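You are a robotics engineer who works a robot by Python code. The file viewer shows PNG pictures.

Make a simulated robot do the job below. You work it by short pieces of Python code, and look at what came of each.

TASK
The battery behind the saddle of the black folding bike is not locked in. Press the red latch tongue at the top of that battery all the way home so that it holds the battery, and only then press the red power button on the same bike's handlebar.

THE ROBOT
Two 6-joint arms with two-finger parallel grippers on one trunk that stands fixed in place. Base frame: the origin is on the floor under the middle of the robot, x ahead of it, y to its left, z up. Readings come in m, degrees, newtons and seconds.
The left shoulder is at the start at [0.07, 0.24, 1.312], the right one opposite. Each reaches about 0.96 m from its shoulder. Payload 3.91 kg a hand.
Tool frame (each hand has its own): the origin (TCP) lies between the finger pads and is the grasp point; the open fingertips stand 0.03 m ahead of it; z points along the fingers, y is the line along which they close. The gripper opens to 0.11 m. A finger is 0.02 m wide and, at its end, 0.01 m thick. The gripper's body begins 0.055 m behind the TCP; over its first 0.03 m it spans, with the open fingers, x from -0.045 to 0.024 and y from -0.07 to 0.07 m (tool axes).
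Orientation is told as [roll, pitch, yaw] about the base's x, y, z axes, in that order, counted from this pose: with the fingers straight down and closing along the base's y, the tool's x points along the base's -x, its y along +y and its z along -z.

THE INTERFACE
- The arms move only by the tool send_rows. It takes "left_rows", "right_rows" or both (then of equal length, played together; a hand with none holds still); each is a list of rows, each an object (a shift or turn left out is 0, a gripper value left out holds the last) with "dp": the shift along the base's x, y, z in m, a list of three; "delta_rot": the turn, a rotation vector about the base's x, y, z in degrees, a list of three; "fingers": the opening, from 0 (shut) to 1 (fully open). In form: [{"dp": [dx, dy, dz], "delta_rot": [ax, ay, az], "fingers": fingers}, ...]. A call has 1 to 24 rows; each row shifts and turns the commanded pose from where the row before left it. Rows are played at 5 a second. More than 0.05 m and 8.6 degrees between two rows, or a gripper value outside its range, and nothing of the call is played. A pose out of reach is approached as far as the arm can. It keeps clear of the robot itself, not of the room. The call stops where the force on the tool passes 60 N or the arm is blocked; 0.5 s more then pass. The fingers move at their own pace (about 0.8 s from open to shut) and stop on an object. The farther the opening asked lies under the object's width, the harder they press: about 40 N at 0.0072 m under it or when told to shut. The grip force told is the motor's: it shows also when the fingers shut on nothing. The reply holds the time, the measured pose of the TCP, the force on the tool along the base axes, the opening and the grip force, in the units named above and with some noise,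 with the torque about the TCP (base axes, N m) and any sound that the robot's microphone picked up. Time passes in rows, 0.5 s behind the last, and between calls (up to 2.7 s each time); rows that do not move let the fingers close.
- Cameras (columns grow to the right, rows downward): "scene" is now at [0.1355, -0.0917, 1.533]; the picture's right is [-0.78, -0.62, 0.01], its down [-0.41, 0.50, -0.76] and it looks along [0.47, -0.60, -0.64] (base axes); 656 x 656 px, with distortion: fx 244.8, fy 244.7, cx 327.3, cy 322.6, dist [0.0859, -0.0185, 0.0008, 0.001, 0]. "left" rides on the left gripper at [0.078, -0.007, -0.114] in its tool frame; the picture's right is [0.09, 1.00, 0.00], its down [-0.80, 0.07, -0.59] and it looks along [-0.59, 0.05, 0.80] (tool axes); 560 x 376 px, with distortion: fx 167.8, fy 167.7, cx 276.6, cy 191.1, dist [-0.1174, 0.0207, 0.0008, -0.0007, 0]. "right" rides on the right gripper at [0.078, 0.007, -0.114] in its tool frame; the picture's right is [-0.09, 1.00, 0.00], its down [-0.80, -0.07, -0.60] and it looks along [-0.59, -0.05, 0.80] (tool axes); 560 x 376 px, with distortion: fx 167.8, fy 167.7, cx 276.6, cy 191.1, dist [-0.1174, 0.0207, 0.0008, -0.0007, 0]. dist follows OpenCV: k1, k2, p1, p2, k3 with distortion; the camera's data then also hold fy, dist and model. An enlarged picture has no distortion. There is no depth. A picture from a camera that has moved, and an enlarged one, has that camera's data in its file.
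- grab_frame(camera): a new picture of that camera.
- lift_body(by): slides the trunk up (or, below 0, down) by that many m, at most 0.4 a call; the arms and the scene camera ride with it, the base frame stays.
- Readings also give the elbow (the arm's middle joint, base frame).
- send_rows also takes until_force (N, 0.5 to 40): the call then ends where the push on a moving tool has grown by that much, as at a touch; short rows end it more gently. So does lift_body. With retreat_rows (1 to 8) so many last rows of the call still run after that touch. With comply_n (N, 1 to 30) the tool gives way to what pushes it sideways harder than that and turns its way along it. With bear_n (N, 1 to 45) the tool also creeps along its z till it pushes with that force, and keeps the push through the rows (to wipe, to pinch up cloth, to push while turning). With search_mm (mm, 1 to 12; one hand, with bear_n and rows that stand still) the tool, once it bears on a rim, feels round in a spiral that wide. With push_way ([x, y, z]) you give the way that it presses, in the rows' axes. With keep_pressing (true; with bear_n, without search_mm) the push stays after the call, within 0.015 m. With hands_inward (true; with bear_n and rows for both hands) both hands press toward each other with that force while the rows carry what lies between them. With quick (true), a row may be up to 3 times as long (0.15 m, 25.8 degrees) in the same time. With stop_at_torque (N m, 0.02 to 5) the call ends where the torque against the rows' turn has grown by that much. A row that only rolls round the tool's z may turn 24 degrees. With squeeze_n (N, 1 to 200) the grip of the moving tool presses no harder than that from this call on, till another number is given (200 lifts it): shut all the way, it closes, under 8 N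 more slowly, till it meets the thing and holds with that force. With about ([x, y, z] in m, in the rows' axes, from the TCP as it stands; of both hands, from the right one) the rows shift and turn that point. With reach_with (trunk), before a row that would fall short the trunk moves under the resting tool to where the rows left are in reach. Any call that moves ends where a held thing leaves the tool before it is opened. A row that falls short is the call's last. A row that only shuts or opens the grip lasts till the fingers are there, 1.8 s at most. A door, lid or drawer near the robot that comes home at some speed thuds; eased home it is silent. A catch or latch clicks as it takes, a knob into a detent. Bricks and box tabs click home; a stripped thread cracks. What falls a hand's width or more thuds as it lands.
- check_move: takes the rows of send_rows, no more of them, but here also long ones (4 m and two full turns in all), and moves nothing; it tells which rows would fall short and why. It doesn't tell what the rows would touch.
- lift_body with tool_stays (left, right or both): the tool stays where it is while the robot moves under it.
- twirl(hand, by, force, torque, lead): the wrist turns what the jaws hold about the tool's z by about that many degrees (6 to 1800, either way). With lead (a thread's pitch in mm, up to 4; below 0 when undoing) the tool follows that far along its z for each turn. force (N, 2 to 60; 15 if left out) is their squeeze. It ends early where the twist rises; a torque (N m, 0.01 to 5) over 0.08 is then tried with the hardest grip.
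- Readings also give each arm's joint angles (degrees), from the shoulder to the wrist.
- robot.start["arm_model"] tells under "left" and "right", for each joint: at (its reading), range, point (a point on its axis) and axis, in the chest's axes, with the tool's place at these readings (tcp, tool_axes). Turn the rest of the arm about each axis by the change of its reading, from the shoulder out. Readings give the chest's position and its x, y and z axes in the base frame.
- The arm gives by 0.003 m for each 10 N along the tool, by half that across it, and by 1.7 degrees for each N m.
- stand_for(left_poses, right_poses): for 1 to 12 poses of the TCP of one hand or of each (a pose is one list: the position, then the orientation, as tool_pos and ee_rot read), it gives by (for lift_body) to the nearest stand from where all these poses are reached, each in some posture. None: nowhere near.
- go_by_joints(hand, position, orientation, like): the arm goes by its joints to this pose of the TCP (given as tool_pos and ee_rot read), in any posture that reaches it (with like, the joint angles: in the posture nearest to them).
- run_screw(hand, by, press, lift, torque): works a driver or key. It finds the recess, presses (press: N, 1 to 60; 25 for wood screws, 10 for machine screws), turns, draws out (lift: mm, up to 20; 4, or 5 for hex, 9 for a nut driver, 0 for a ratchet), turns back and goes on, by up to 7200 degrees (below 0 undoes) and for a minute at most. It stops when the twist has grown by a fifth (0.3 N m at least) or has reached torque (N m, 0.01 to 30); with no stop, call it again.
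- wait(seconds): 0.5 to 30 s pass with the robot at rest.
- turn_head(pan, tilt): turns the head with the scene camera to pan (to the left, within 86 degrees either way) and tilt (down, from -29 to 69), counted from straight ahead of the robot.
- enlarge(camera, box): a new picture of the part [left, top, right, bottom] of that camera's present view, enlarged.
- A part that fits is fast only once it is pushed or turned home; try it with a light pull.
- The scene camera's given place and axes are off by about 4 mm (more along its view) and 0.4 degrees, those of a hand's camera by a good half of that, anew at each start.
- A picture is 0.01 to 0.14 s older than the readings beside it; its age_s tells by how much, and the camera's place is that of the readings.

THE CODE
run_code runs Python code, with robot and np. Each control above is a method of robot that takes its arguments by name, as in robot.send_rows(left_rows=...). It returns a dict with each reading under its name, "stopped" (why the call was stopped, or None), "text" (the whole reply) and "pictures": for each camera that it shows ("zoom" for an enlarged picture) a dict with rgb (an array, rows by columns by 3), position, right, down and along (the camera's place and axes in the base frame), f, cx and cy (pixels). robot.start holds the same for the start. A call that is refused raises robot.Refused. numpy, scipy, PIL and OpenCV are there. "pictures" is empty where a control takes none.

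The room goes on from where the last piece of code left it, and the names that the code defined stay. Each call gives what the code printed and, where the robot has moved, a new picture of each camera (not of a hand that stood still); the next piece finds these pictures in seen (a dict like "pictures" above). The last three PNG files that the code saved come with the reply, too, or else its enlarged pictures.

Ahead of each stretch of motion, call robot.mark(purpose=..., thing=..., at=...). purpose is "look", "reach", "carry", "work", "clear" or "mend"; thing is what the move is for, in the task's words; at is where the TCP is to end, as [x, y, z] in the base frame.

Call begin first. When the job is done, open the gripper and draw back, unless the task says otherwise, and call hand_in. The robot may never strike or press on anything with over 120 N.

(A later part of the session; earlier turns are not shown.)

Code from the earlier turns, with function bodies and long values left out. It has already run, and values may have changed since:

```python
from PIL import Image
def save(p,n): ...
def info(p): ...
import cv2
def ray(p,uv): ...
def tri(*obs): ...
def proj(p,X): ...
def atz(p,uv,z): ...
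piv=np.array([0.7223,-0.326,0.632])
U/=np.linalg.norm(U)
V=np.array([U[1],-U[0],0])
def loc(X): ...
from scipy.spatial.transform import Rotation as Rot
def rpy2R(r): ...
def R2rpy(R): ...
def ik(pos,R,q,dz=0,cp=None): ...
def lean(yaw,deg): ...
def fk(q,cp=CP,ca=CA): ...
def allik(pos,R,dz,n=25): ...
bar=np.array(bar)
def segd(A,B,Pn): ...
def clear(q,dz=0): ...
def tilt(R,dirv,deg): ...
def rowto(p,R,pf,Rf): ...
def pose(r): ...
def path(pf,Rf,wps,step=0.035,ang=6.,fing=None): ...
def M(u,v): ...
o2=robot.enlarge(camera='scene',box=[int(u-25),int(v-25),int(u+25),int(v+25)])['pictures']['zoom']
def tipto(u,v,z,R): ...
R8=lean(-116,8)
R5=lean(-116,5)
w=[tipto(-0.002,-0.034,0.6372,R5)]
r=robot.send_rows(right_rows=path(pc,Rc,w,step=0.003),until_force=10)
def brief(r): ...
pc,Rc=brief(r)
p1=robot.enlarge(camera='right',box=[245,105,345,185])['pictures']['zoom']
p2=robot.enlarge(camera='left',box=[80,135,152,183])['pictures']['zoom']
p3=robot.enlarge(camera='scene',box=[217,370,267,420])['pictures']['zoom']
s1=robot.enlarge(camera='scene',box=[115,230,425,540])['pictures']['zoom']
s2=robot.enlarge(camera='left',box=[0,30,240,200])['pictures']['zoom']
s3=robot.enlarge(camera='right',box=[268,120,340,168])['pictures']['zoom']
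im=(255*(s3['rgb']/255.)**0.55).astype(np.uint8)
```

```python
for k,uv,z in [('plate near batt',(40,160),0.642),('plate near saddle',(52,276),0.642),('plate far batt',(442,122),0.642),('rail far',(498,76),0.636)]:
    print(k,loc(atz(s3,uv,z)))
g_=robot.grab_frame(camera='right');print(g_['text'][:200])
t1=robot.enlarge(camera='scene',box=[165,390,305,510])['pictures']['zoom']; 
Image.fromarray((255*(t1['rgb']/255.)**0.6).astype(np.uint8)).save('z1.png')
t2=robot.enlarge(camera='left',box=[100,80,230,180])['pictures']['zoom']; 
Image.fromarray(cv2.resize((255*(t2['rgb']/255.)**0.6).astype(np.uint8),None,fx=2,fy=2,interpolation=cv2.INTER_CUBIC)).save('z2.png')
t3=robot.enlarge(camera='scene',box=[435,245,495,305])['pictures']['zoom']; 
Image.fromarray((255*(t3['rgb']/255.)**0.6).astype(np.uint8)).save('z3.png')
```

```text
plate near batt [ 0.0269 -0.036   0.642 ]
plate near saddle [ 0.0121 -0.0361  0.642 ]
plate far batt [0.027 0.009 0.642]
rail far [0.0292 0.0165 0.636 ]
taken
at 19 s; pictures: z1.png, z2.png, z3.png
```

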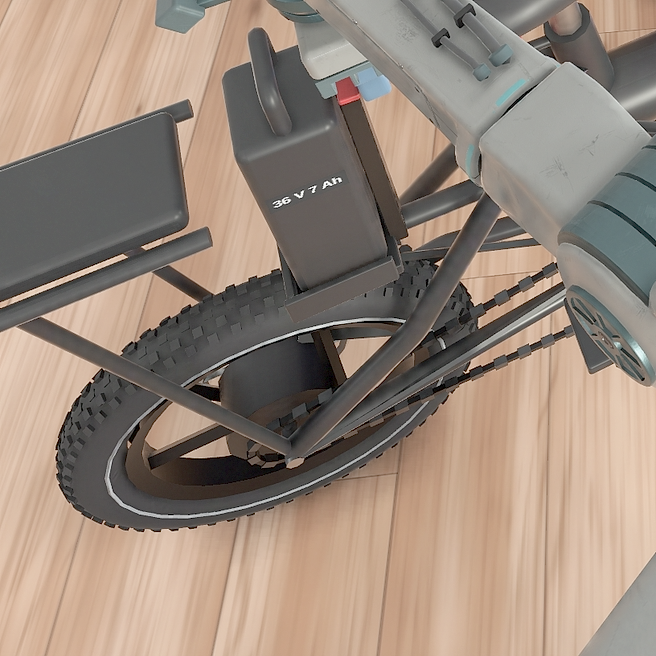

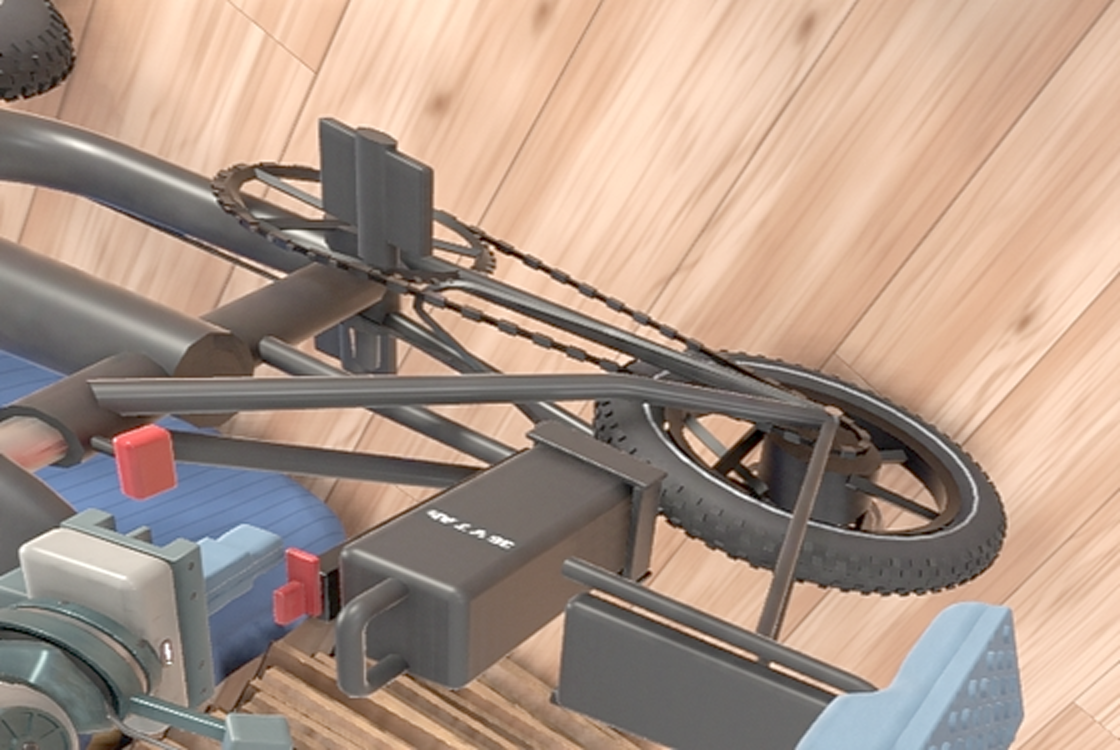

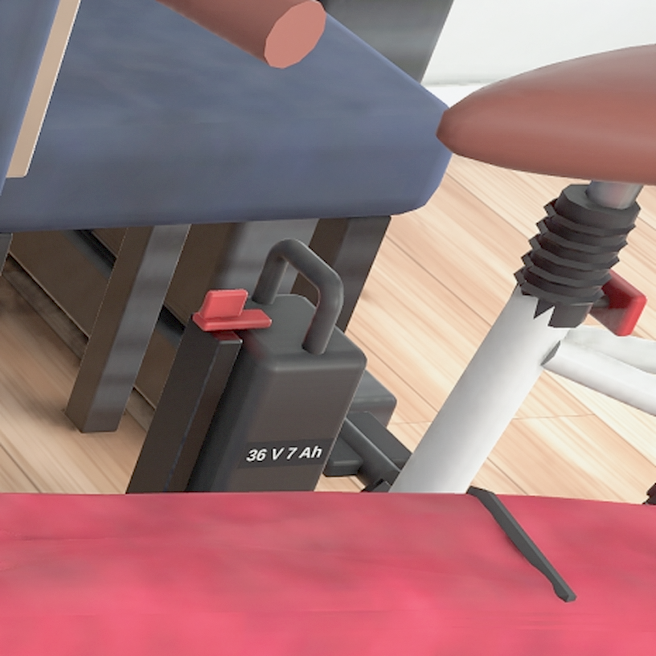

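```python
w=[tipto(-0.004,-0.035,0.662,lean(-112,4)),tipto(0.004,-0.024,0.683,lean(-72,2)),tipto(0.020,-0.003,0.676,lean(-26,0))]
rows=path(pc,Rc,w,step=0.013,ang=7.8)
for k,row in enumerate(rows):
    if k>=5: row['fingers']=0.25
print(len(rows),robot.check_move(right_rows=rows)['text'])
robot.mark(purpose='mend',thing='red latch tongue of the battery',at=w[-1][0].tolist())
r=robot.send_rows(right_rows=rows)
pc,Rc=brief(r)
q1_=robot.enlarge(camera='right',box=[225,110,325,185])['pictures']['zoom']; save(q1_,'z1.png')
q2_=robot.enlarge(camera='left',box=[65,120,165,190])['pictures']['zoom']; save(q2_,'z2.png')
q3_=robot.enlarge(camera='right',box=[20,30,380,260])['pictures']['zoom']; save(q3_,'z3.png')
```

```text
14 every row is in reach
time: 22.5
right_tool_pos: [0.7289, -0.3065, 0.7058]
right_ee_rot: [-0.1, 0.7, -25.8]
right_contact_force: [-0.2, -0.4, 0.7]
right_ft_torque: [-0.02, 0.01, -0.01]
right_opening: 0.028
right_gripper_force: 0.1
right_joint angles: [40.3, 5.1, 0.0, 53.5, 3.4, -93.1, 22.8]
right_elbow: [0.3484, -0.2766, 0.9085]
right joints allow a turn about the tool's z of: [150.0, -190.0]
tip [ 0.0204 -0.003   0.6758] [ 0.7285 -0.3064  0.6758]
at 23 s; pictures: scene, right, z1.png, z2.png, z3.png
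```

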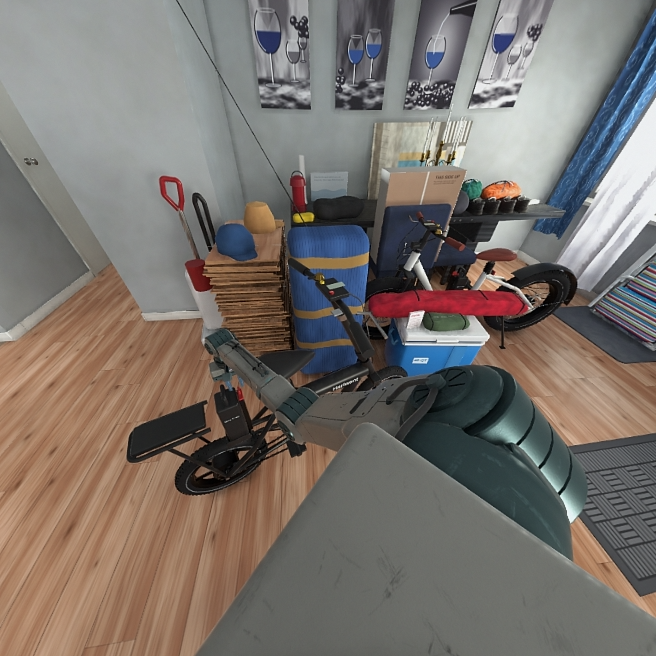

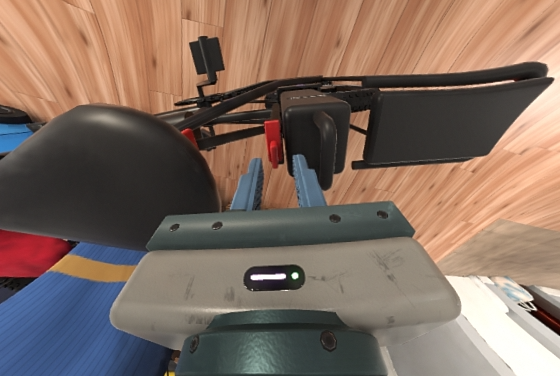

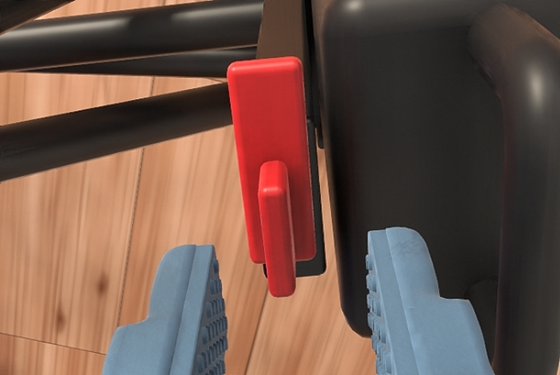

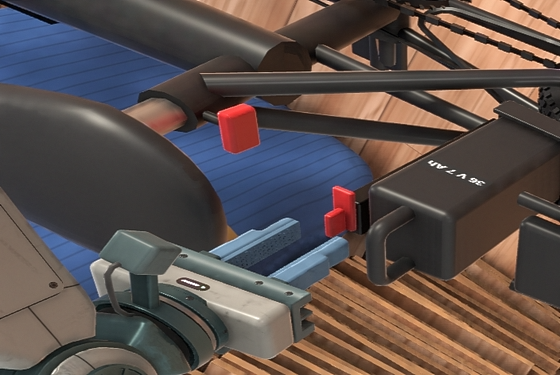

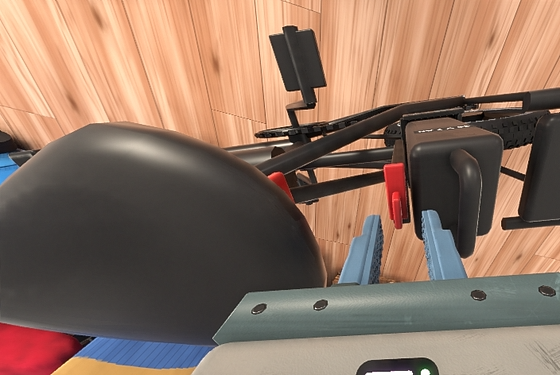

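```python
obs={
'plate near batt':[(s3,(42,165)),(q1_,(301,64))],
'plate near saddle':[(s3,(52,274)),(q1_,(229,68))],
'plate far batt':[(s3,(442,128)),(q1_,(314,259))],
'fin near':[(s3,(235,286)),(q1_,(272,196))],
'fin far':[(s3,(477,266)),(q1_,(283,296))],
'rail far':[(s3,(498,76)),(q1_,(325,273))],
}
for k,v in obs.items():
    X,e_=tri(*v);print(k,X,e_,loc(X))
for pt in [[0.01,0.014,0.03],[0.01,-0.014,0.03]]: print(pt,proj(q1_,pc+Rc@pt))
for z in (0.695,0.71,0.725): print(z,[loc(atz(q3_,uv,z))[:2] for uv in [(328,280),(310,230),(250,165),(120,122)]])
```

```text
plate near batt [ 0.6999 -0.2868  0.6378] [0.0016, 0.0016] [ 0.0253 -0.0374  0.6378]
plate near saddle [ 0.6929 -0.3007  0.6357] [0.0014, 0.0014] [ 0.0098 -0.0375  0.6357]
plate far batt [ 0.7413 -0.3071  0.6377] [0.0017, 0.0017] [0.0253 0.0087 0.6377]
fin near [ 0.7153 -0.3027  0.6568] [0.0009, 0.0009] [ 0.0178 -0.0165  0.6568]
fin far [ 0.738  -0.3139  0.6561] [0.0018, 0.0018] [0.0178 0.0088 0.6561]
rail far [ 0.7495 -0.3083  0.6304] [0.0018, 0.0018] [0.0279 0.0166 0.6304]
[0.01, 0.014, 0.03] [354.68043091 247.4236555 ]
[0.01, -0.014, 0.03] [211.73981921 259.22254161]
0.695 [array([-0.0365,  0.0247]), array([-0.0363, -0.0179]), array([-0.0557, -0.059 ]), array([-0.1092, -0.0833])]
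0.71 [array([-0.0288,  0.0121]), array([-0.0287, -0.0254]), array([-0.0457, -0.0615]), array([-0.0928, -0.0829])]
0.725 [array([-0.0212, -0.0005]), array([-0.021 , -0.0329]), array([-0.0358, -0.0642]), array([-0.0764, -0.0826])]
at 23 s; pictures: none, as the robot has not moved
```

```python
w=[tipto(0.0176,-0.004,0.646,lean(-26,0))]
rows=path(pc,Rc,w,step=0.005)
for row in rows[2:]: row['fingers']=0.16
robot.mark(purpose='reach',thing='red latch tongue of the battery',at=w[-1][0].tolist())
r=robot.send_rows(right_rows=rows,until_force=4)
pc,Rc=brief(r)
q1_=robot.enlarge(camera='right',box=[225,115,325,190])['pictures']['zoom']; save(q1_,'z1.png')
if r['stopped'] is None:
    r=robot.send_rows(right_rows=[{'fingers':0}],squeeze_n=30)
    pc,Rc=brief(r)
q3_=robot.enlarge(camera='right',box=[225,115,325,190])['pictures']['zoom']; save(q3_,'z2.png')
q2_=robot.enlarge(camera='left',box=[65,120,165,190])['pictures']['zoom']; save(q2_,'z3.png')
```

```text
time: 24.4
right_tool_pos: [0.7283, -0.3077, 0.6764]
right_ee_rot: [-0.1, -0.3, -25.8]
right_contact_force: [0.4, 0.3, 0.6]
right_ft_torque: [0.0, -0.01, 0.01]
right_opening: 0.018
right_gripper_force: 0.1
right_joint angles: [40.0, 5.0, 0.0, 49.2, 3.2, -87.7, 22.7]
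right_elbow: [0.349, -0.2743, 0.9061]
right joints allow a turn about the tool's z of: [150.0, -190.0]
tip [ 0.019  -0.0025  0.6464] [ 0.7284 -0.3078  0.6464]
time: 25.5
right_tool_pos: [0.7268, -0.3092, 0.6743]
right_ee_rot: [-0.1, -0.1, -26.1]
right_contact_force: [-0.3, -4.1, 3.7]
right_mean force: [-0.95, -1.51, 0.33]
right_ft_torque: [-0.11, -0.29, 0.05]
right_opening: 0.0059
right_gripper_force: 39.9
right_joint angles: [40.1, 5.1, 0.0, 49.0, 3.1, -87.8, 22.8]
right_elbow: [0.3483, -0.2777, 0.9087]
right joints allow a turn about the tool's z of: [150.0, -190.0]
tip [ 0.017  -0.0033  0.6443] [ 0.7268 -0.3093  0.6443]
at 26 s; pictures: scene, right, z1.png, z2.png, z3.png
```

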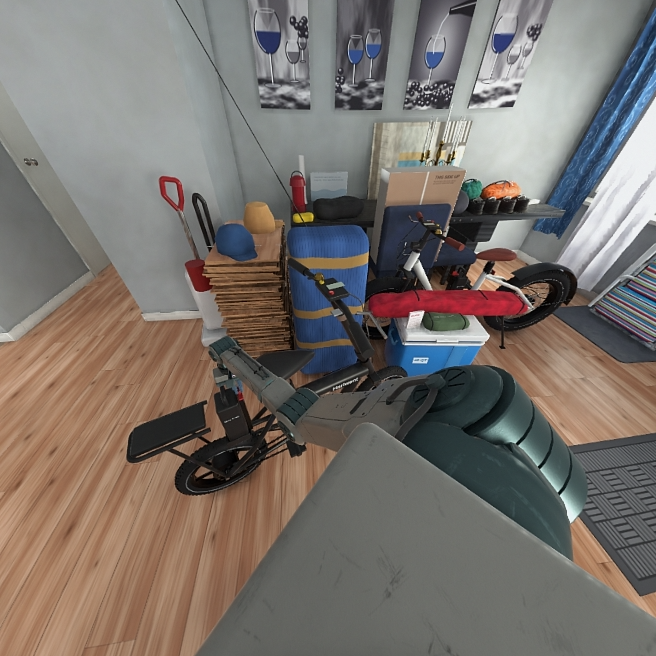

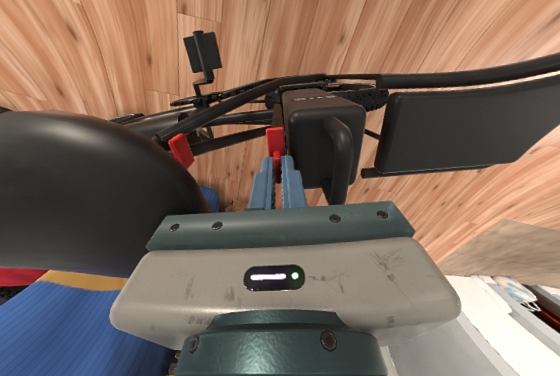

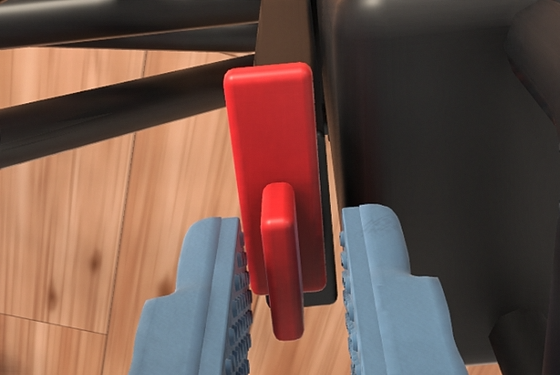

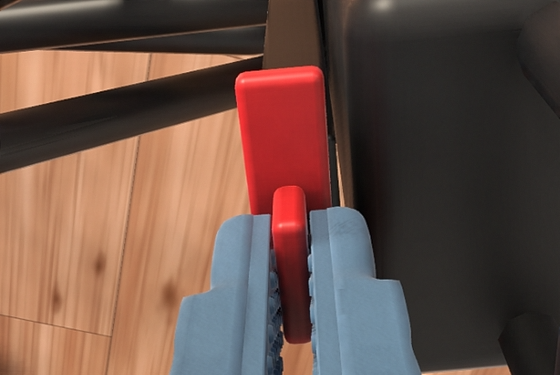

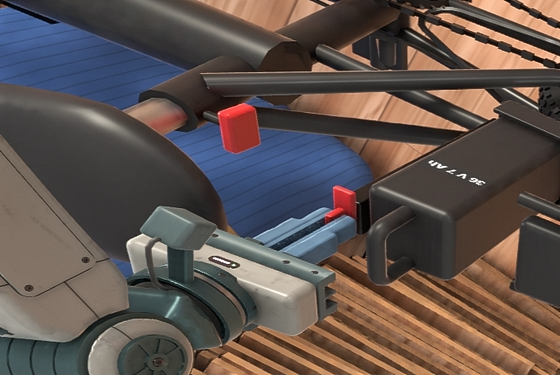

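```python
rows=[{'delta_rot':[0,0,-6.0]} for _ in range(13)]+[{'delta_rot':[0,0,-2.0]} for _ in range(8)]
robot.mark(purpose='work',thing='red latch tongue of the battery',at=pc.tolist())
r=robot.send_rows(right_rows=rows,stop_at_torque=0.7)
print(r['stopped']);pc,Rc=brief(r)
q3_=robot.enlarge(camera='right',box=[225,105,335,190])['pictures']['zoom']; save(q3_,'z1.png')
q2_=robot.enlarge(camera='left',box=[80,135,152,183])['pictures']['zoom']; save(q2_,'z2.png')
```

```text
stopped in row 21 (right hand): the torque grew by the amount asked; the commanded pose is now the measured one
time: 30.2
right_tool_pos: [0.7239, -0.3078, 0.6746]
right_ee_rot: [-0.1, -0.5, -115.3]
right_contact_force: [9.9, 2.1, 29.1]
right_ft_torque: [-0.15, -0.88, 0.44]
right_opening: 0.0059
right_gripper_force: 40.3
right_joint angles: [39.5, 5.1, 0.0, 49.7, 3.0, -88.2, 112.0]
right_elbow: [0.346, -0.2774, 0.9052]
right joints allow a turn about the tool's z of: [60.0, -280.0]
heard: click
stopped in row 21 (right hand): the torque grew by the amount asked; the commanded pose is now the measured one
tip [ 0.0168 -0.0066  0.6446] [ 0.7237 -0.308   0.6446]
at 30 s; pictures: scene, right, z1.png, z2.png
```

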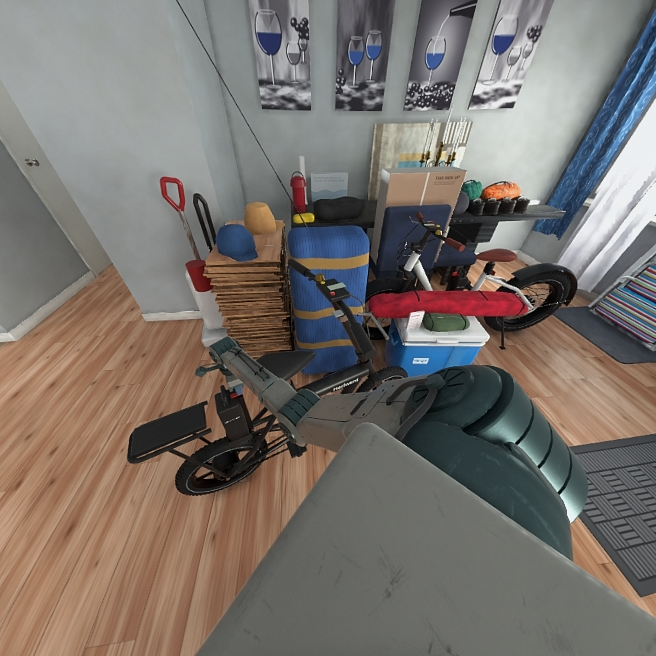

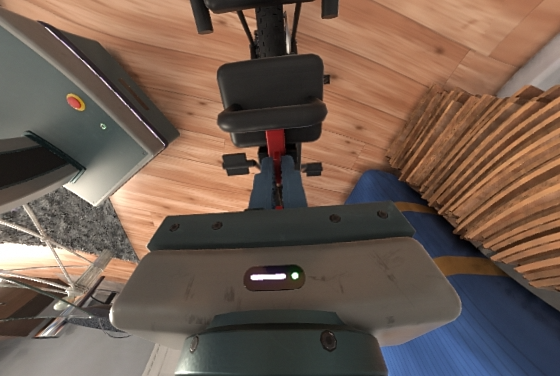

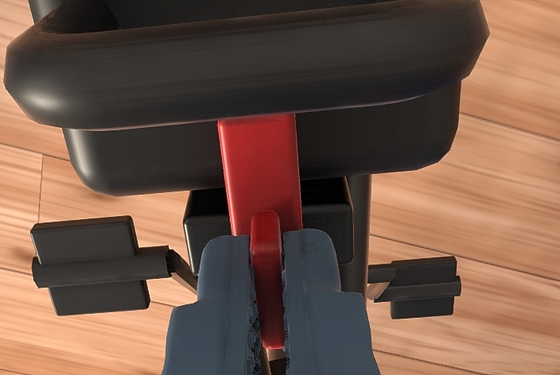

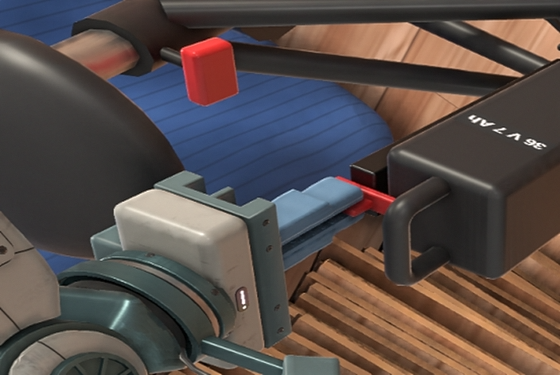

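```python
def ang(p,a_,b_,z):
    d_=atz(p,b_,z)-atz(p,a_,z);return round(np.degrees(np.arctan2(d_[1],d_[0])),1)
im=q3_['rgb'].astype(int);red=(im[...,0]-im[...,1]>45)&(im[...,0]>1.9*im[...,1])
L=[];Rr=[]
for v in range(128,222,6):
    xs=np.where(red[v,200:320])[0]+200;L.append((xs.min(),v));Rr.append((xs.max(),v))
for E in (L,Rr):
    E=np.array(E,float);k=np.polyfit(E[:,1],E[:,0],1);print('tongue',ang(q3_,(np.polyval(k,300),300),(np.polyval(k,50),50),0.64))
print('battery edge',ang(q3_,(105,194),(425,169),0.63),'rail',ang(q3_,(190,218),(348,205),0.635))
print(robot.check_move(right_rows=[{'dp':[0,0,0.05]}])['text'])
```

```text
tongue 64.9
tongue 64.9
battery edge -25.6 rail -25.2
every row is in reach
at 30 s; pictures: scene
```

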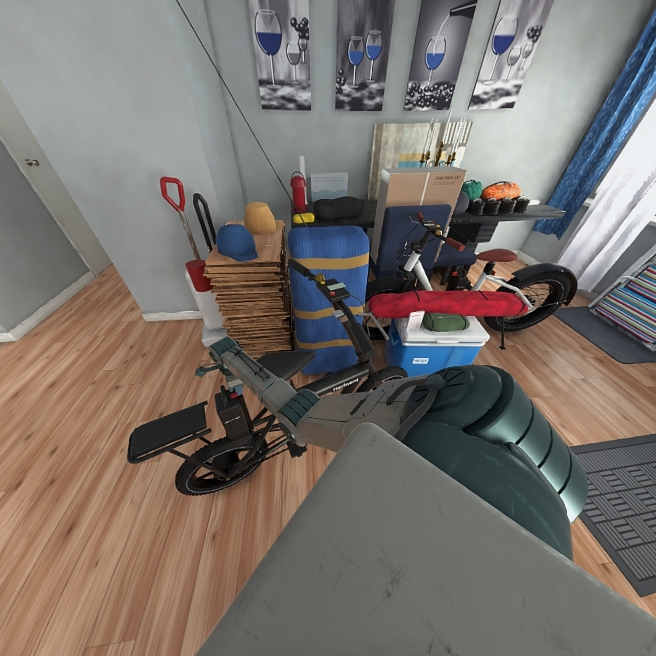

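```python
robot.mark(purpose='clear',thing='red latch tongue of the battery',at=(pc+[0,0,0.10]).tolist())
rows=[{'dp':[0,0,0.002],'fingers':0.22},{'dp':[0,0,0.002]},{'dp':[0,0,0.001]},{'dp':[0,0,0.001]},{'dp':[0,0,0.009]},{'dp':[0,0,0.02]},{'dp':[0,0,0.035]},{'dp':[0,0,0.03]}]
r=robot.send_rows(right_rows=rows)
pc,Rc=brief(r)
u1=robot.enlarge(camera='right',box=[230,55,325,150])['pictures']['zoom']; save(u1,'z1.png')
u2=robot.enlarge(camera='left',box=[80,135,152,183])['pictures']['zoom']; save(u2,'z2.png')
u3=robot.enlarge(camera='scene',box=[305,265,355,315])['pictures']['zoom']; save(u3,'z3.png')
```

```text
time: 32.5
right_tool_pos: [0.7236, -0.3088, 0.7716]
right_ee_rot: [-0.3, -0.2, -115.7]
right_contact_force: [0.6, -0.4, -0.4]
right_ft_torque: [-0.02, -0.02, -0.01]
right_opening: 0.024
right_gripper_force: 0.0
right_joint angles: [40.1, 5.5, 0.0, 64.3, 3.7, -103.4, 113.1]
right_elbow: [0.348, -0.2795, 0.9079]
right joints allow a turn about the tool's z of: [60.0, -280.0]
tip [ 0.0159 -0.0066  0.7416] [ 0.7234 -0.3088  0.7416]
at 32 s; pictures: scene, right, z1.png, z2.png, z3.png
```

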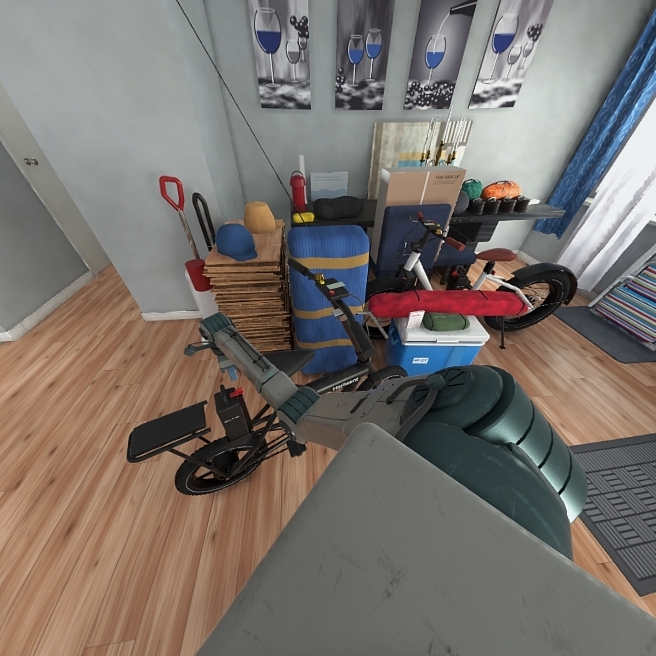

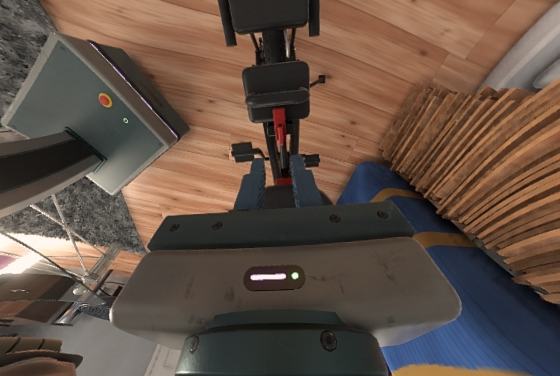

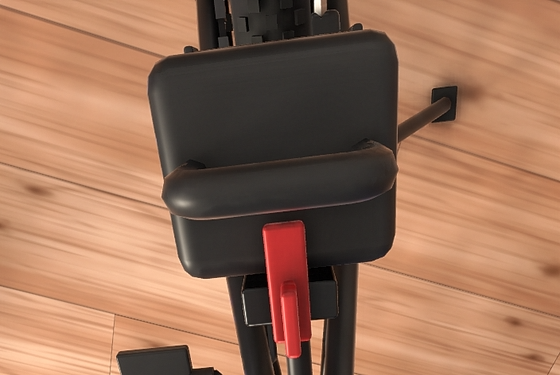

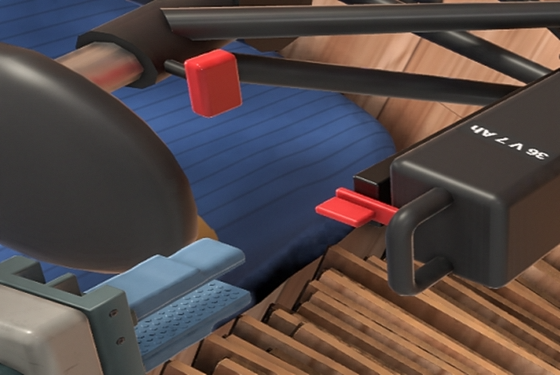

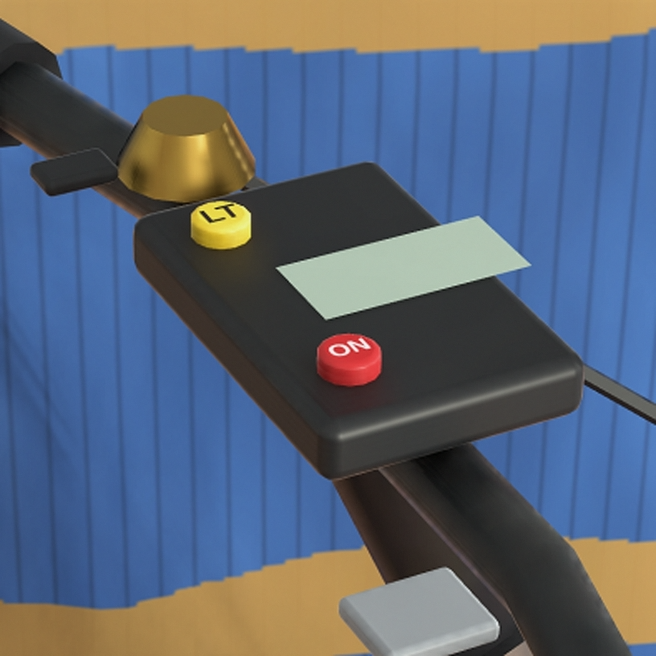

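```python
bar=bar+0.018*U+[0,0,0.01]
print([atz(u3,(350,351),z) for z in (0.99,1.005,1.02)])
qn=np.array(r['right_joint angles'])
def sim(pf,Rf,wps,q,dz):
    for p,R in wps:
        rv=Rot.from_matrix(R@Rf.T).as_rotvec()
        for s in np.linspace(0.25,1,4):
            q,e_,_=ik(pf+(np.array(p)-pf)*s,Rot.from_rotvec(rv*s).as_matrix()@Rf,q,dz);print(np.round(q),round(e_,4),*clear(q,dz))
        pf,Rf=np.array(p),R
btn=atz(u3,(350,351),1.005)
for dz in [0.125]:
    pf=pc+[0,0,dz+0.105]
    wps=[([0.68,-0.42,1.09],tilt(rpy2R([0,0,-105]),[-0.97,0.26,0],10)),(btn+[0,0,0.11]+0.02*np.array([-0.78,0.62,0]),tilt(rpy2R([0,0,-90]),[-0.78,0.62,0],6)),(btn+[0,0,0.03],rpy2R([0,0,-90]))]
    sim(pf,Rc,wps,qn,dz)
print([clear(qn,dz)[0] for dz in (-0.105,0,0.125)])
```

```text
[array([ 0.5464, -0.6267,  0.99  ]), array([ 0.5324, -0.6082,  1.005 ]), array([ 0.5185, -0.5897,  1.02  ])]
[  38.    8.    0.   72.    5. -107.  110.] 0.0 [0.234 0.234 0.329] [ 0.713 -0.337  1.024] [ 0.359 -0.314  1.116]
[  36.   11.    0.   78.    8. -108.  107.] 0.0 [0.212 0.212 0.301] [ 0.702 -0.364  1.046] [ 0.348 -0.338  1.112]
[  35.   15.    0.   83.   11. -109.  104.] 0.0 [0.192 0.192 0.273] [ 0.691 -0.392  1.068] [ 0.338 -0.365  1.112]
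[  34.   20.    0.   87.   16. -110.  102.] 0.0 [0.175 0.175 0.248] [ 0.68 -0.42  1.09] [ 0.326 -0.395  1.115]
[  30.   28.    0.   92.   24. -112.  100.] 0.0 [0.159 0.159 0.192] [ 0.639 -0.464  1.096] [ 0.291 -0.448  1.118]
[  25.   37.    0.   96.   34. -111.   99.] 0.0 [0.181 0.181 0.139] [ 0.598 -0.508  1.103] [ 0.25  -0.505  1.135]
[  19.   48.    0.   98.   45. -107.   99.] 0.0 [0.229 0.226 0.097] [ 0.558 -0.552  1.109] [ 0.202 -0.562  1.169]
[ 10.  61.   0. 100.  57. -99.  97.] 0.0 [0.31  0.288 0.082] [ 0.517 -0.596  1.115] [ 0.15  -0.617  1.231]
[  11.   58.    0.   96.   55. -100.   95.] 0.0 [0.292 0.269 0.062] [ 0.521 -0.599  1.095] [ 0.156 -0.606  1.214]
[  12.   55.    0.   93.   53. -100.   92.] 0.0 [0.275 0.251 0.042] [ 0.525 -0.602  1.075] [ 0.162 -0.595  1.199]
[  13.   53.    0.   90.   51. -100.   90.] 0.0 [0.26  0.235 0.024] [ 0.528 -0.605  1.055] [ 0.169 -0.584  1.186]
[  14.   50.    0.   86.   49. -100.   87.] 0.0 [0.246 0.215 0.015] [ 0.532 -0.608  1.035] [ 0.177 -0.574  1.175]
[array([0.208, 0.219, 0.36 ]), array([0.207, 0.207, 0.356]), array([0.255, 0.255, 0.356])]
at 32 s; pictures: none, as the robot has not moved
```

```python
robot.mark(purpose='reach',thing='red power button on the handlebar',at=(pc+[0,0,0.225]).tolist())
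r=robot.lift_body(by=0.225)
pc,Rc=brief(r)
sc=robot.grab_frame(camera='scene')['pictures']['scene'];u,v=proj(sc,btn)
v3=robot.enlarge(camera='scene',box=[int(u-25),int(v-25),int(u+25),int(v+25)])['pictures']['zoom']; save(v3,'z1.png')
def redblob(p):
    im=p['rgb'].astype(int);m=((im[...,0]-im[...,1]>70)&(im[...,0]>2.0*im[...,1])).astype(np.uint8)
    n,lab,st,ce=cv2.connectedComponentsWithStats(m);return [(s[0]+(s[2]-1)/2,s[1]+(s[3]-1)/2,s[2],s[3]) for s in st[1:] if s[4]>300]
print(redblob(u3),redblob(v3))
```

```text
time: 36.0
right_tool_pos: [0.7252, -0.3065, 0.9944]
right_ee_rot: [-0.3, -0.6, -115.7]
right_contact_force: [-0.5, 0.8, -0.4]
right_ft_torque: [-0.01, -0.02, -0.02]
right_opening: 0.024
right_gripper_force: 0.0
right_joint angles: [39.4, 5.2, 0.0, 65.5, 3.2, -104.1, 113.3]
right_elbow: [0.3426, -0.275, 1.1303]
tip [ 0.0185 -0.0061  0.9644] [ 0.7249 -0.3067  0.9644]
[(np.float64(349.5), np.float64(359.5), np.int32(64), np.int32(52))] [(np.float64(329.0), np.float64(334.0), np.int32(55), np.int32(51))]
at 36 s; pictures: scene, right, left, z1.png
```

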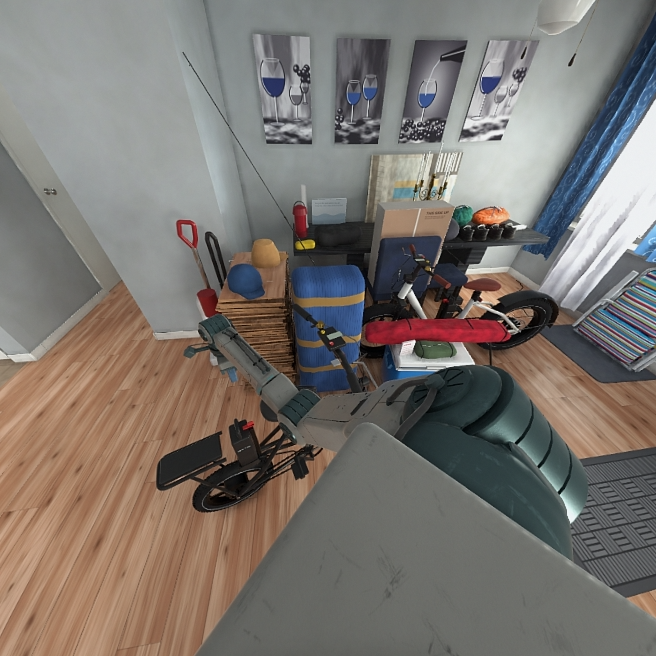

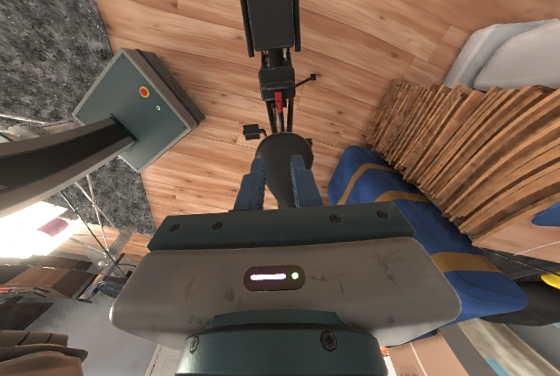

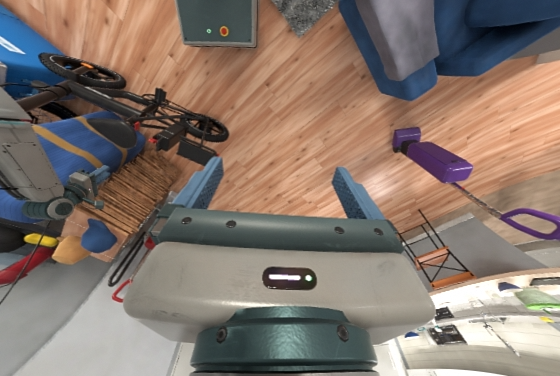

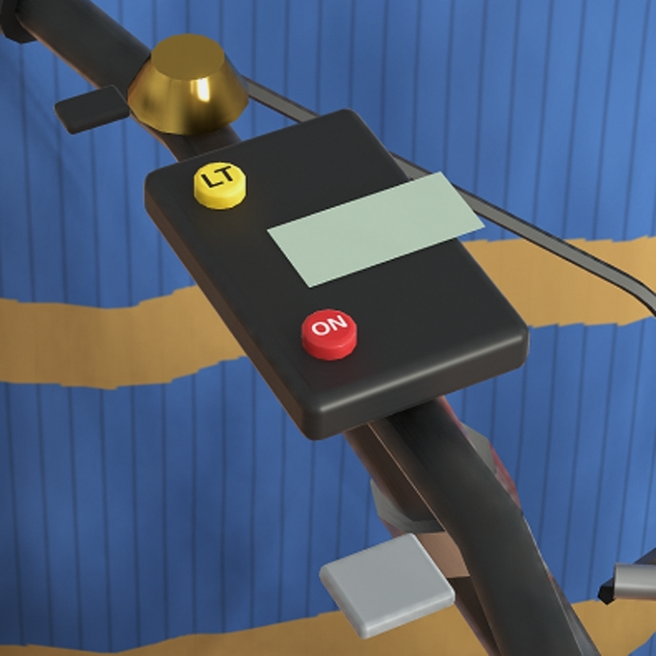

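```python
for k,(x1,x2) in {'on':((349.5,359.5),(329,334)),'lt':((221,224),(220,186)),'scr1':((276,267),(267,230)),'scr2':((479,216),(441,172)),'scr3':((531,265),(485,226)),'scr4':((326,319),(310,287)),'bell':((189,116),(188,57)),'grey':((419,603),(387,579))}.items():
    print(k,*tri((u3,x1),(v3,x2)))
btn=tri((u3,(349.5,359.5)),(v3,(329,334)))[0]+[0,0,0.002]
wps=[([0.68,-0.42,1.085],tilt(rpy2R([0,0,-112]),[-0.97,0.26,0],13)),(btn+[0,0,0.105],tilt(rpy2R([0,0,-105]),[-0.78,0.62,0],6))]
rows=path(pc,Rc,wps,step=0.032,fing=0);print(len(rows),robot.check_move(right_rows=rows)['text'])
sim(pc,Rc,wps,qn,0.12)
```

```text
on [ 0.5388 -0.6165  0.9958] [0.0, 0.0]
lt [ 0.6029 -0.6448  0.9966] [0.0001, 0.0001]
scr1 [ 0.5815 -0.6409  0.9939] [0.0001, 0.0001]
scr2 [ 0.5568 -0.6955  0.9934] [0.0001, 0.0001]
scr3 [ 0.5322 -0.6845  0.9932] [0.0001, 0.0001]
scr4 [ 0.5564 -0.6299  0.9937] [0.0001, 0.0001]
bell [ 0.6539 -0.6916  0.9902] [0.0005, 0.0005]
grey [ 0.4765 -0.5627  0.9827] [0.0, 0.0]
13 every row is in reach
[  38.    8.    0.   72.    4. -106.  112.] 0.0 [0.232 0.232 0.331] [ 0.714 -0.335  1.017] [ 0.358 -0.312  1.11 ]
[  36.   11.    0.   79.    7. -107.  110.] 0.0 [0.208 0.208 0.302] [ 0.703 -0.363  1.04 ] [ 0.345 -0.337  1.105]
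[  34.   15.    0.   84.   11. -108.  110.] 0.0 [0.185 0.185 0.274] [ 0.691 -0.392  1.062] [ 0.332 -0.365  1.103]
[  33.   20.    0.   89.   15. -108.  110.] 0.0 [0.166 0.166 0.248] [ 0.68  -0.42   1.085] [ 0.318 -0.397  1.105]
[  29.   28.    0.   92.   24. -109.  109.] 0.0 [0.154 0.154 0.189] [ 0.645 -0.469  1.089] [ 0.288 -0.451  1.113]
[  25.   37.    0.   93.   33. -108.  109.] 0.0 [0.178 0.178 0.133] [ 0.609 -0.518  1.094] [ 0.253 -0.505  1.132]
[  21.   47.    0.   94.   43. -106.  108.] 0.0 [0.218 0.215 0.084] [ 0.574 -0.567  1.098] [ 0.213 -0.557  1.163]
[  15.   57.    0.   93.   53. -101.  106.] 0.0 [0.276 0.263 0.063] [ 0.539 -0.616  1.103] [ 0.173 -0.602  1.207]
at 36 s; pictures: scene
```

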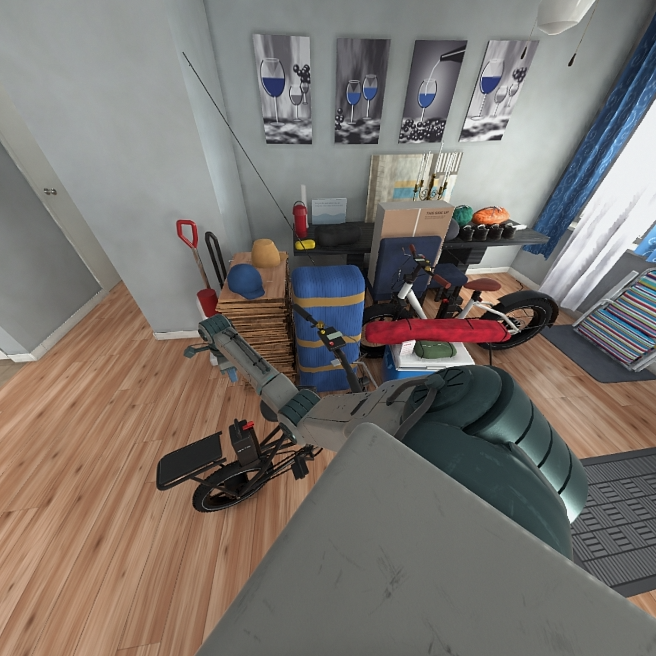

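```python
Rb=rpy2R([0,0,-112])
wps=[([0.68,-0.42,1.085],tilt(rpy2R([0,0,-114]),[-0.97,0.26,0],12)),(btn+[0,0,0.085],Rb)]
rows=path(pc,Rc,wps,step=0.028,fing=0);ck=robot.check_move(right_rows=rows)['text'];print(len(rows),ck)
if 'every row' in ck:
    robot.mark(purpose='reach',thing='red power button on the handlebar',at=wps[-1][0].tolist())
    r=robot.send_rows(right_rows=rows)
    pc,Rc=brief(r)
    w1=robot.enlarge(camera='right',box=[230,100,350,190])['pictures']['zoom']; save(w1,'z1.png')
    w2=robot.enlarge(camera='scene',box=[int(u-30),int(v-35),int(u+30),int(v+25)])['pictures']['zoom']; save(w2,'z2.png')
    print(redblob(w1),redblob(w2))
```

```text
15 every row is in reach
time: 39.7
right_tool_pos: [0.5372, -0.6193, 1.086]
right_ee_rot: [0.0, 0.3, -112.1]
right_contact_force: [-0.2, -0.1, -0.2]
right_ft_torque: [0.04, -0.03, 0.04]
right_opening: 0.0
right_gripper_force: 7.2
right_joint angles: [17.3, 53.8, 0.0, 87.5, 52.5, -104.4, 109.8]
right_elbow: [0.1613, -0.5712, 1.2046]
right joints allow a turn about the tool's z of: [60.0, -270.0]
tip [-0.3447 -0.0372  1.056 ] [ 0.5373 -0.6192  1.056 ]
[(np.float64(241.0), np.float64(182.5), np.int32(53), np.int32(56))] [(np.float64(312.0), np.float64(387.5), np.int32(45), np.int32(42))]
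at 40 s; pictures: scene, right, z1.png, z2.png
```

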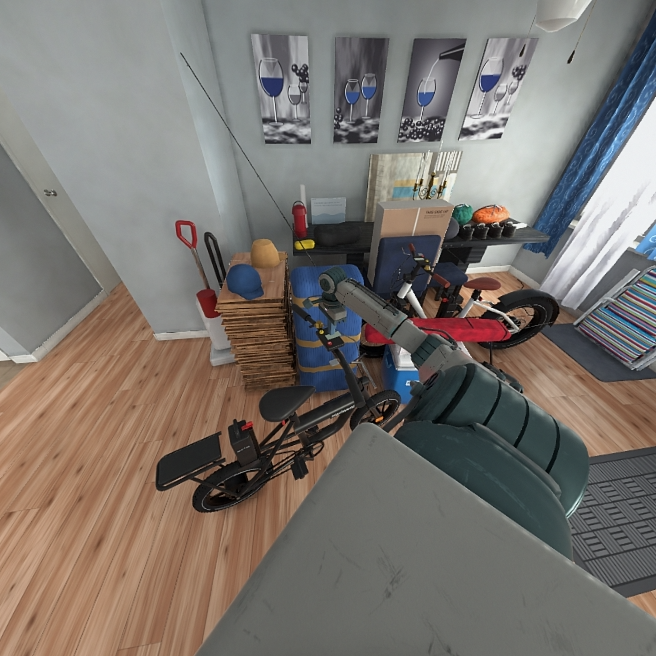

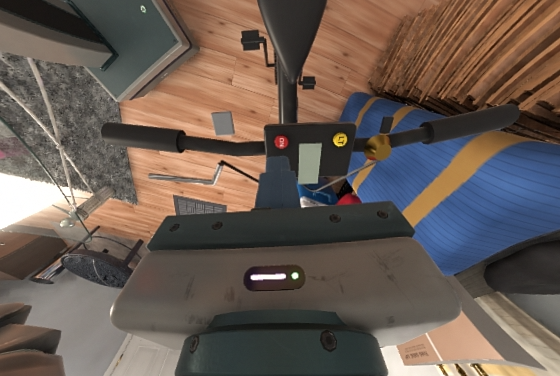

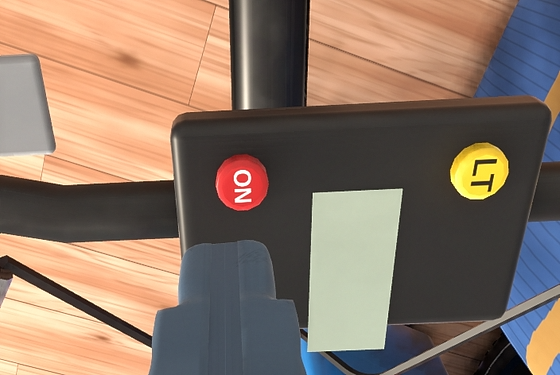

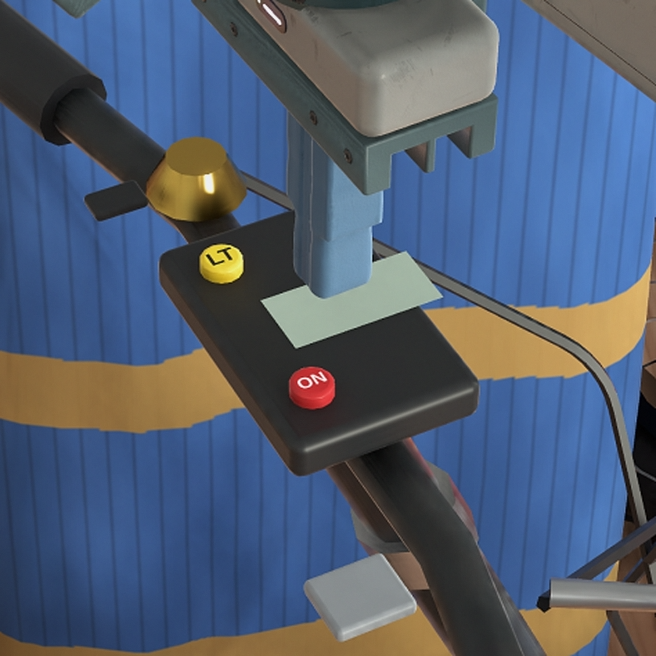

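```python
print('on',tri((w1,(242,187)),(w2,(312,382))))
print('lt',tri((w1,(483,175)),(w2,(220,257))))
print('scr4',tri((w1,(312,193)),(w2,(297,348))),'scr1',tri((w1,(402,188)),(w2,(260,301))))
for z in (0.995,1.0,1.005): print(atz(w1,(242,187),z),np.linalg.norm(atz(w1,(242,187),z)-atz(w1,(483,175),z)))
for pt in [[0.01,-0.01,0.03],[-0.01,-0.01,0.03],[0.01,0.01,0.03],[0.01,0,0.03]]: print(pt,proj(w2,pc+Rc@pt),proj(w1,pc+Rc@pt))
```

```text
on (array([ 0.5422, -0.6203,  0.9932]), [0.0003, 0.0003])
lt (array([ 0.6137, -0.6557,  0.9861]), [0.0006, 0.0006])
scr4 (array([ 0.5611, -0.6354,  0.9866]), [0.0006, 0.0006]) scr1 (array([ 0.5888, -0.6487,  0.9836]), [0.0005, 0.0005])
[ 0.5426 -0.6194  0.995 ] 0.07635522248019454
[ 0.5433 -0.6178  1.    ] 0.07434440126868999
[ 0.544  -0.6161  1.005 ] 0.07250689622373857
[0.01, -0.01, 0.03] [311.671921   283.96605634] [182.99456602 249.05179853]
[-0.01, -0.01, 0.03] [364.20218185 264.29073679] [192.62368286 320.6724532 ]
[0.01, 0.01, 0.03] [281.89582964 248.20106713] [266.79815157 242.15026937]
[0.01, 0, 0.03] [296.67212619 265.94933637] [224.7588455  245.61235867]
at 40 s; pictures: none, as the robot has not moved
```

```python
B,e_=tri((w1,(242,187)),(w2,(305,368)));print(B,e_,tri((w1,(483,175)),(w2,(213,243))))
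assert abs(B[2]-1.0)<0.008 and np.linalg.norm(B[:2]-[0.543,-0.618])<0.004
tgt=np.array([B[0],B[1],B[2]+0.03])
robot.mark(purpose='work',thing='red power button on the handlebar',at=tgt.tolist())
rows=path(pc,Rc,[(tgt+[0,0,0.010],Rb)],step=0.012)+[{'dp':[0,0,-0.0015]} for _ in range(15)]+[{'dp':[0,0,0.012]},{'dp':[0,0,0.025]},{'dp':[0,0,0.02]}]
print(len(rows))
r=robot.send_rows(right_rows=rows,until_force=9,retreat_rows=3)
pc,Rc=brief(r)
x1=robot.enlarge(camera='right',box=[230,100,350,190])['pictures']['zoom']; save(x1,'z1.png')
x2=robot.enlarge(camera='scene',box=[int(u-30),int(v-35),int(u+30),int(v+25)])['pictures']['zoom']; save(x2,'z2.png')
```

```text
[ 0.5433 -0.6176  1.0014] [0.0003, 0.0003] (array([ 0.6111, -0.6491,  0.9991]), [0.0004, 0.0004])
22
time: 46.1
right_tool_pos: [0.5437, -0.6166, 1.0854]
right_ee_rot: [0.0, 0.2, -112.1]
right_contact_force: [-0.2, 0.0, 0.1]
right_ft_torque: [0.0, 0.02, -0.02]
right_opening: 0.0
right_gripper_force: 7.8
right_joint angles: [18.5, 52.6, 0.0, 86.7, 51.2, -105.2, 109.2]
right_elbow: [0.1668, -0.5654, 1.2044]
right joints allow a turn about the tool's z of: [70.0, -270.0]
a touch in row 15; it went on from row 20
heard: click
tip [-0.3394 -0.0325  1.0554] [ 0.5437 -0.6165  1.0554]
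at 46 s; pictures: scene, right, z1.png, z2.png
```

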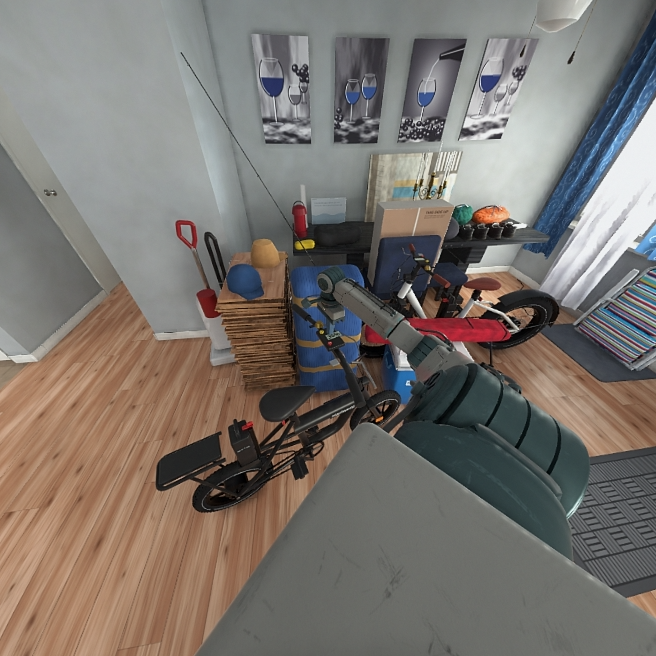

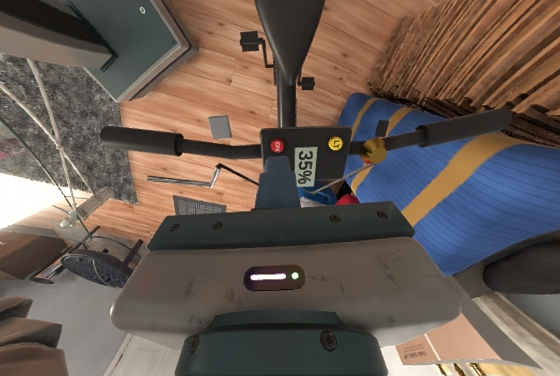

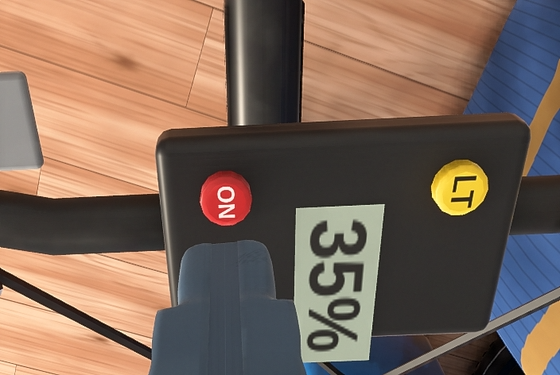

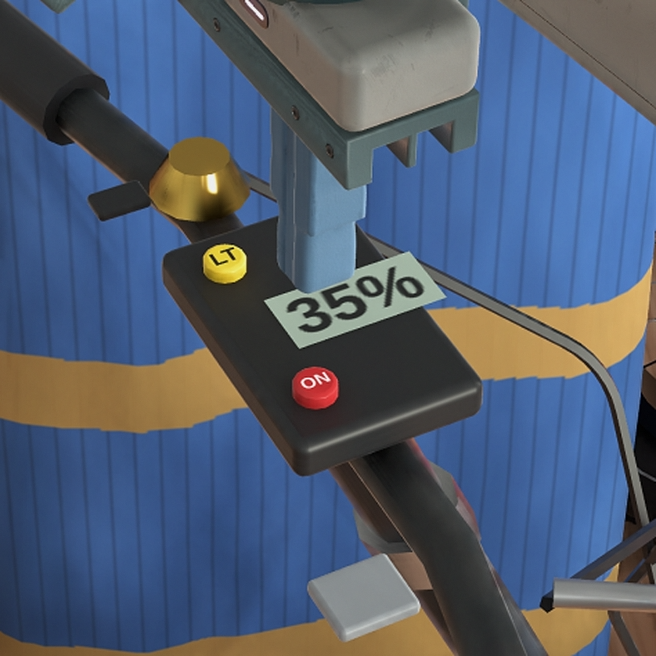

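```python
wps=[(pc+[-0.06,0.025,0.055],tilt(Rb,[-0.78,0.62,0],8))]
sim(pc,Rc,wps,np.array(r['right_joint angles']),0.12)
rows=path(pc,Rc,wps,step=0.018,fing=1);ck=robot.check_move(right_rows=rows)['text'];print(ck)
if 'every row' in ck:
    robot.mark(purpose='clear',thing='red power button on the handlebar',at=wps[-1][0].tolist())
    r=robot.send_rows(right_rows=rows);pc,Rc=brief(r)
y1=robot.enlarge(camera='scene',box=[220,405,270,455])['pictures']['zoom']; save(y1,'z1.png')
y2=robot.enlarge(camera='scene',box=[int(u-30),int(v-35),int(u+30),int(v+25)])['pictures']['zoom']; save(y2,'z2.png')
```

```text
[  15.   57.    0.   92.   55. -103.  114.] 0.0 [0.276 0.262 0.061] [ 0.529 -0.61   1.099] [ 0.172 -0.602  1.207]
[  10.   62.    0.   98.   59. -100.  118.] 0.0 [0.311 0.289 0.079] [ 0.514 -0.604  1.113] [ 0.151 -0.62   1.232]
[  5.  68.   0. 103.  64. -95. 123.] 0.0 [0.357 0.313 0.098] [ 0.499 -0.598  1.127] [ 0.13  -0.641  1.27 ]
[ -4.  79.   0. 108.  71. -85. 130.] 0.0 [0.428 0.331 0.118] [ 0.484 -0.592  1.14 ] [ 0.114 -0.663  1.339]
every row is in reach
time: 47.9
right_tool_pos: [0.4846, -0.5902, 1.1431]
right_ee_rot: [7.2, -3.1, -112.0]
right_contact_force: [0.0, 0.0, 0.5]
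right_ft_torque: [0.03, -0.03, -0.02]
right_opening: 0.1095
right_gripper_force: 0.0
right_joint angles: [-1.6, 76.3, 0.0, 107.6, 68.3, -88.0, 129.0]
right_elbow: [0.0874, -0.6359, 1.3364]
right joints allow a turn about the tool's z of: [50.0, -290.0]
tip [-0.3432 -0.0933  1.1134] [ 0.4875 -0.5931  1.1134]
at 48 s; pictures: scene, right, z1.png, z2.png
```

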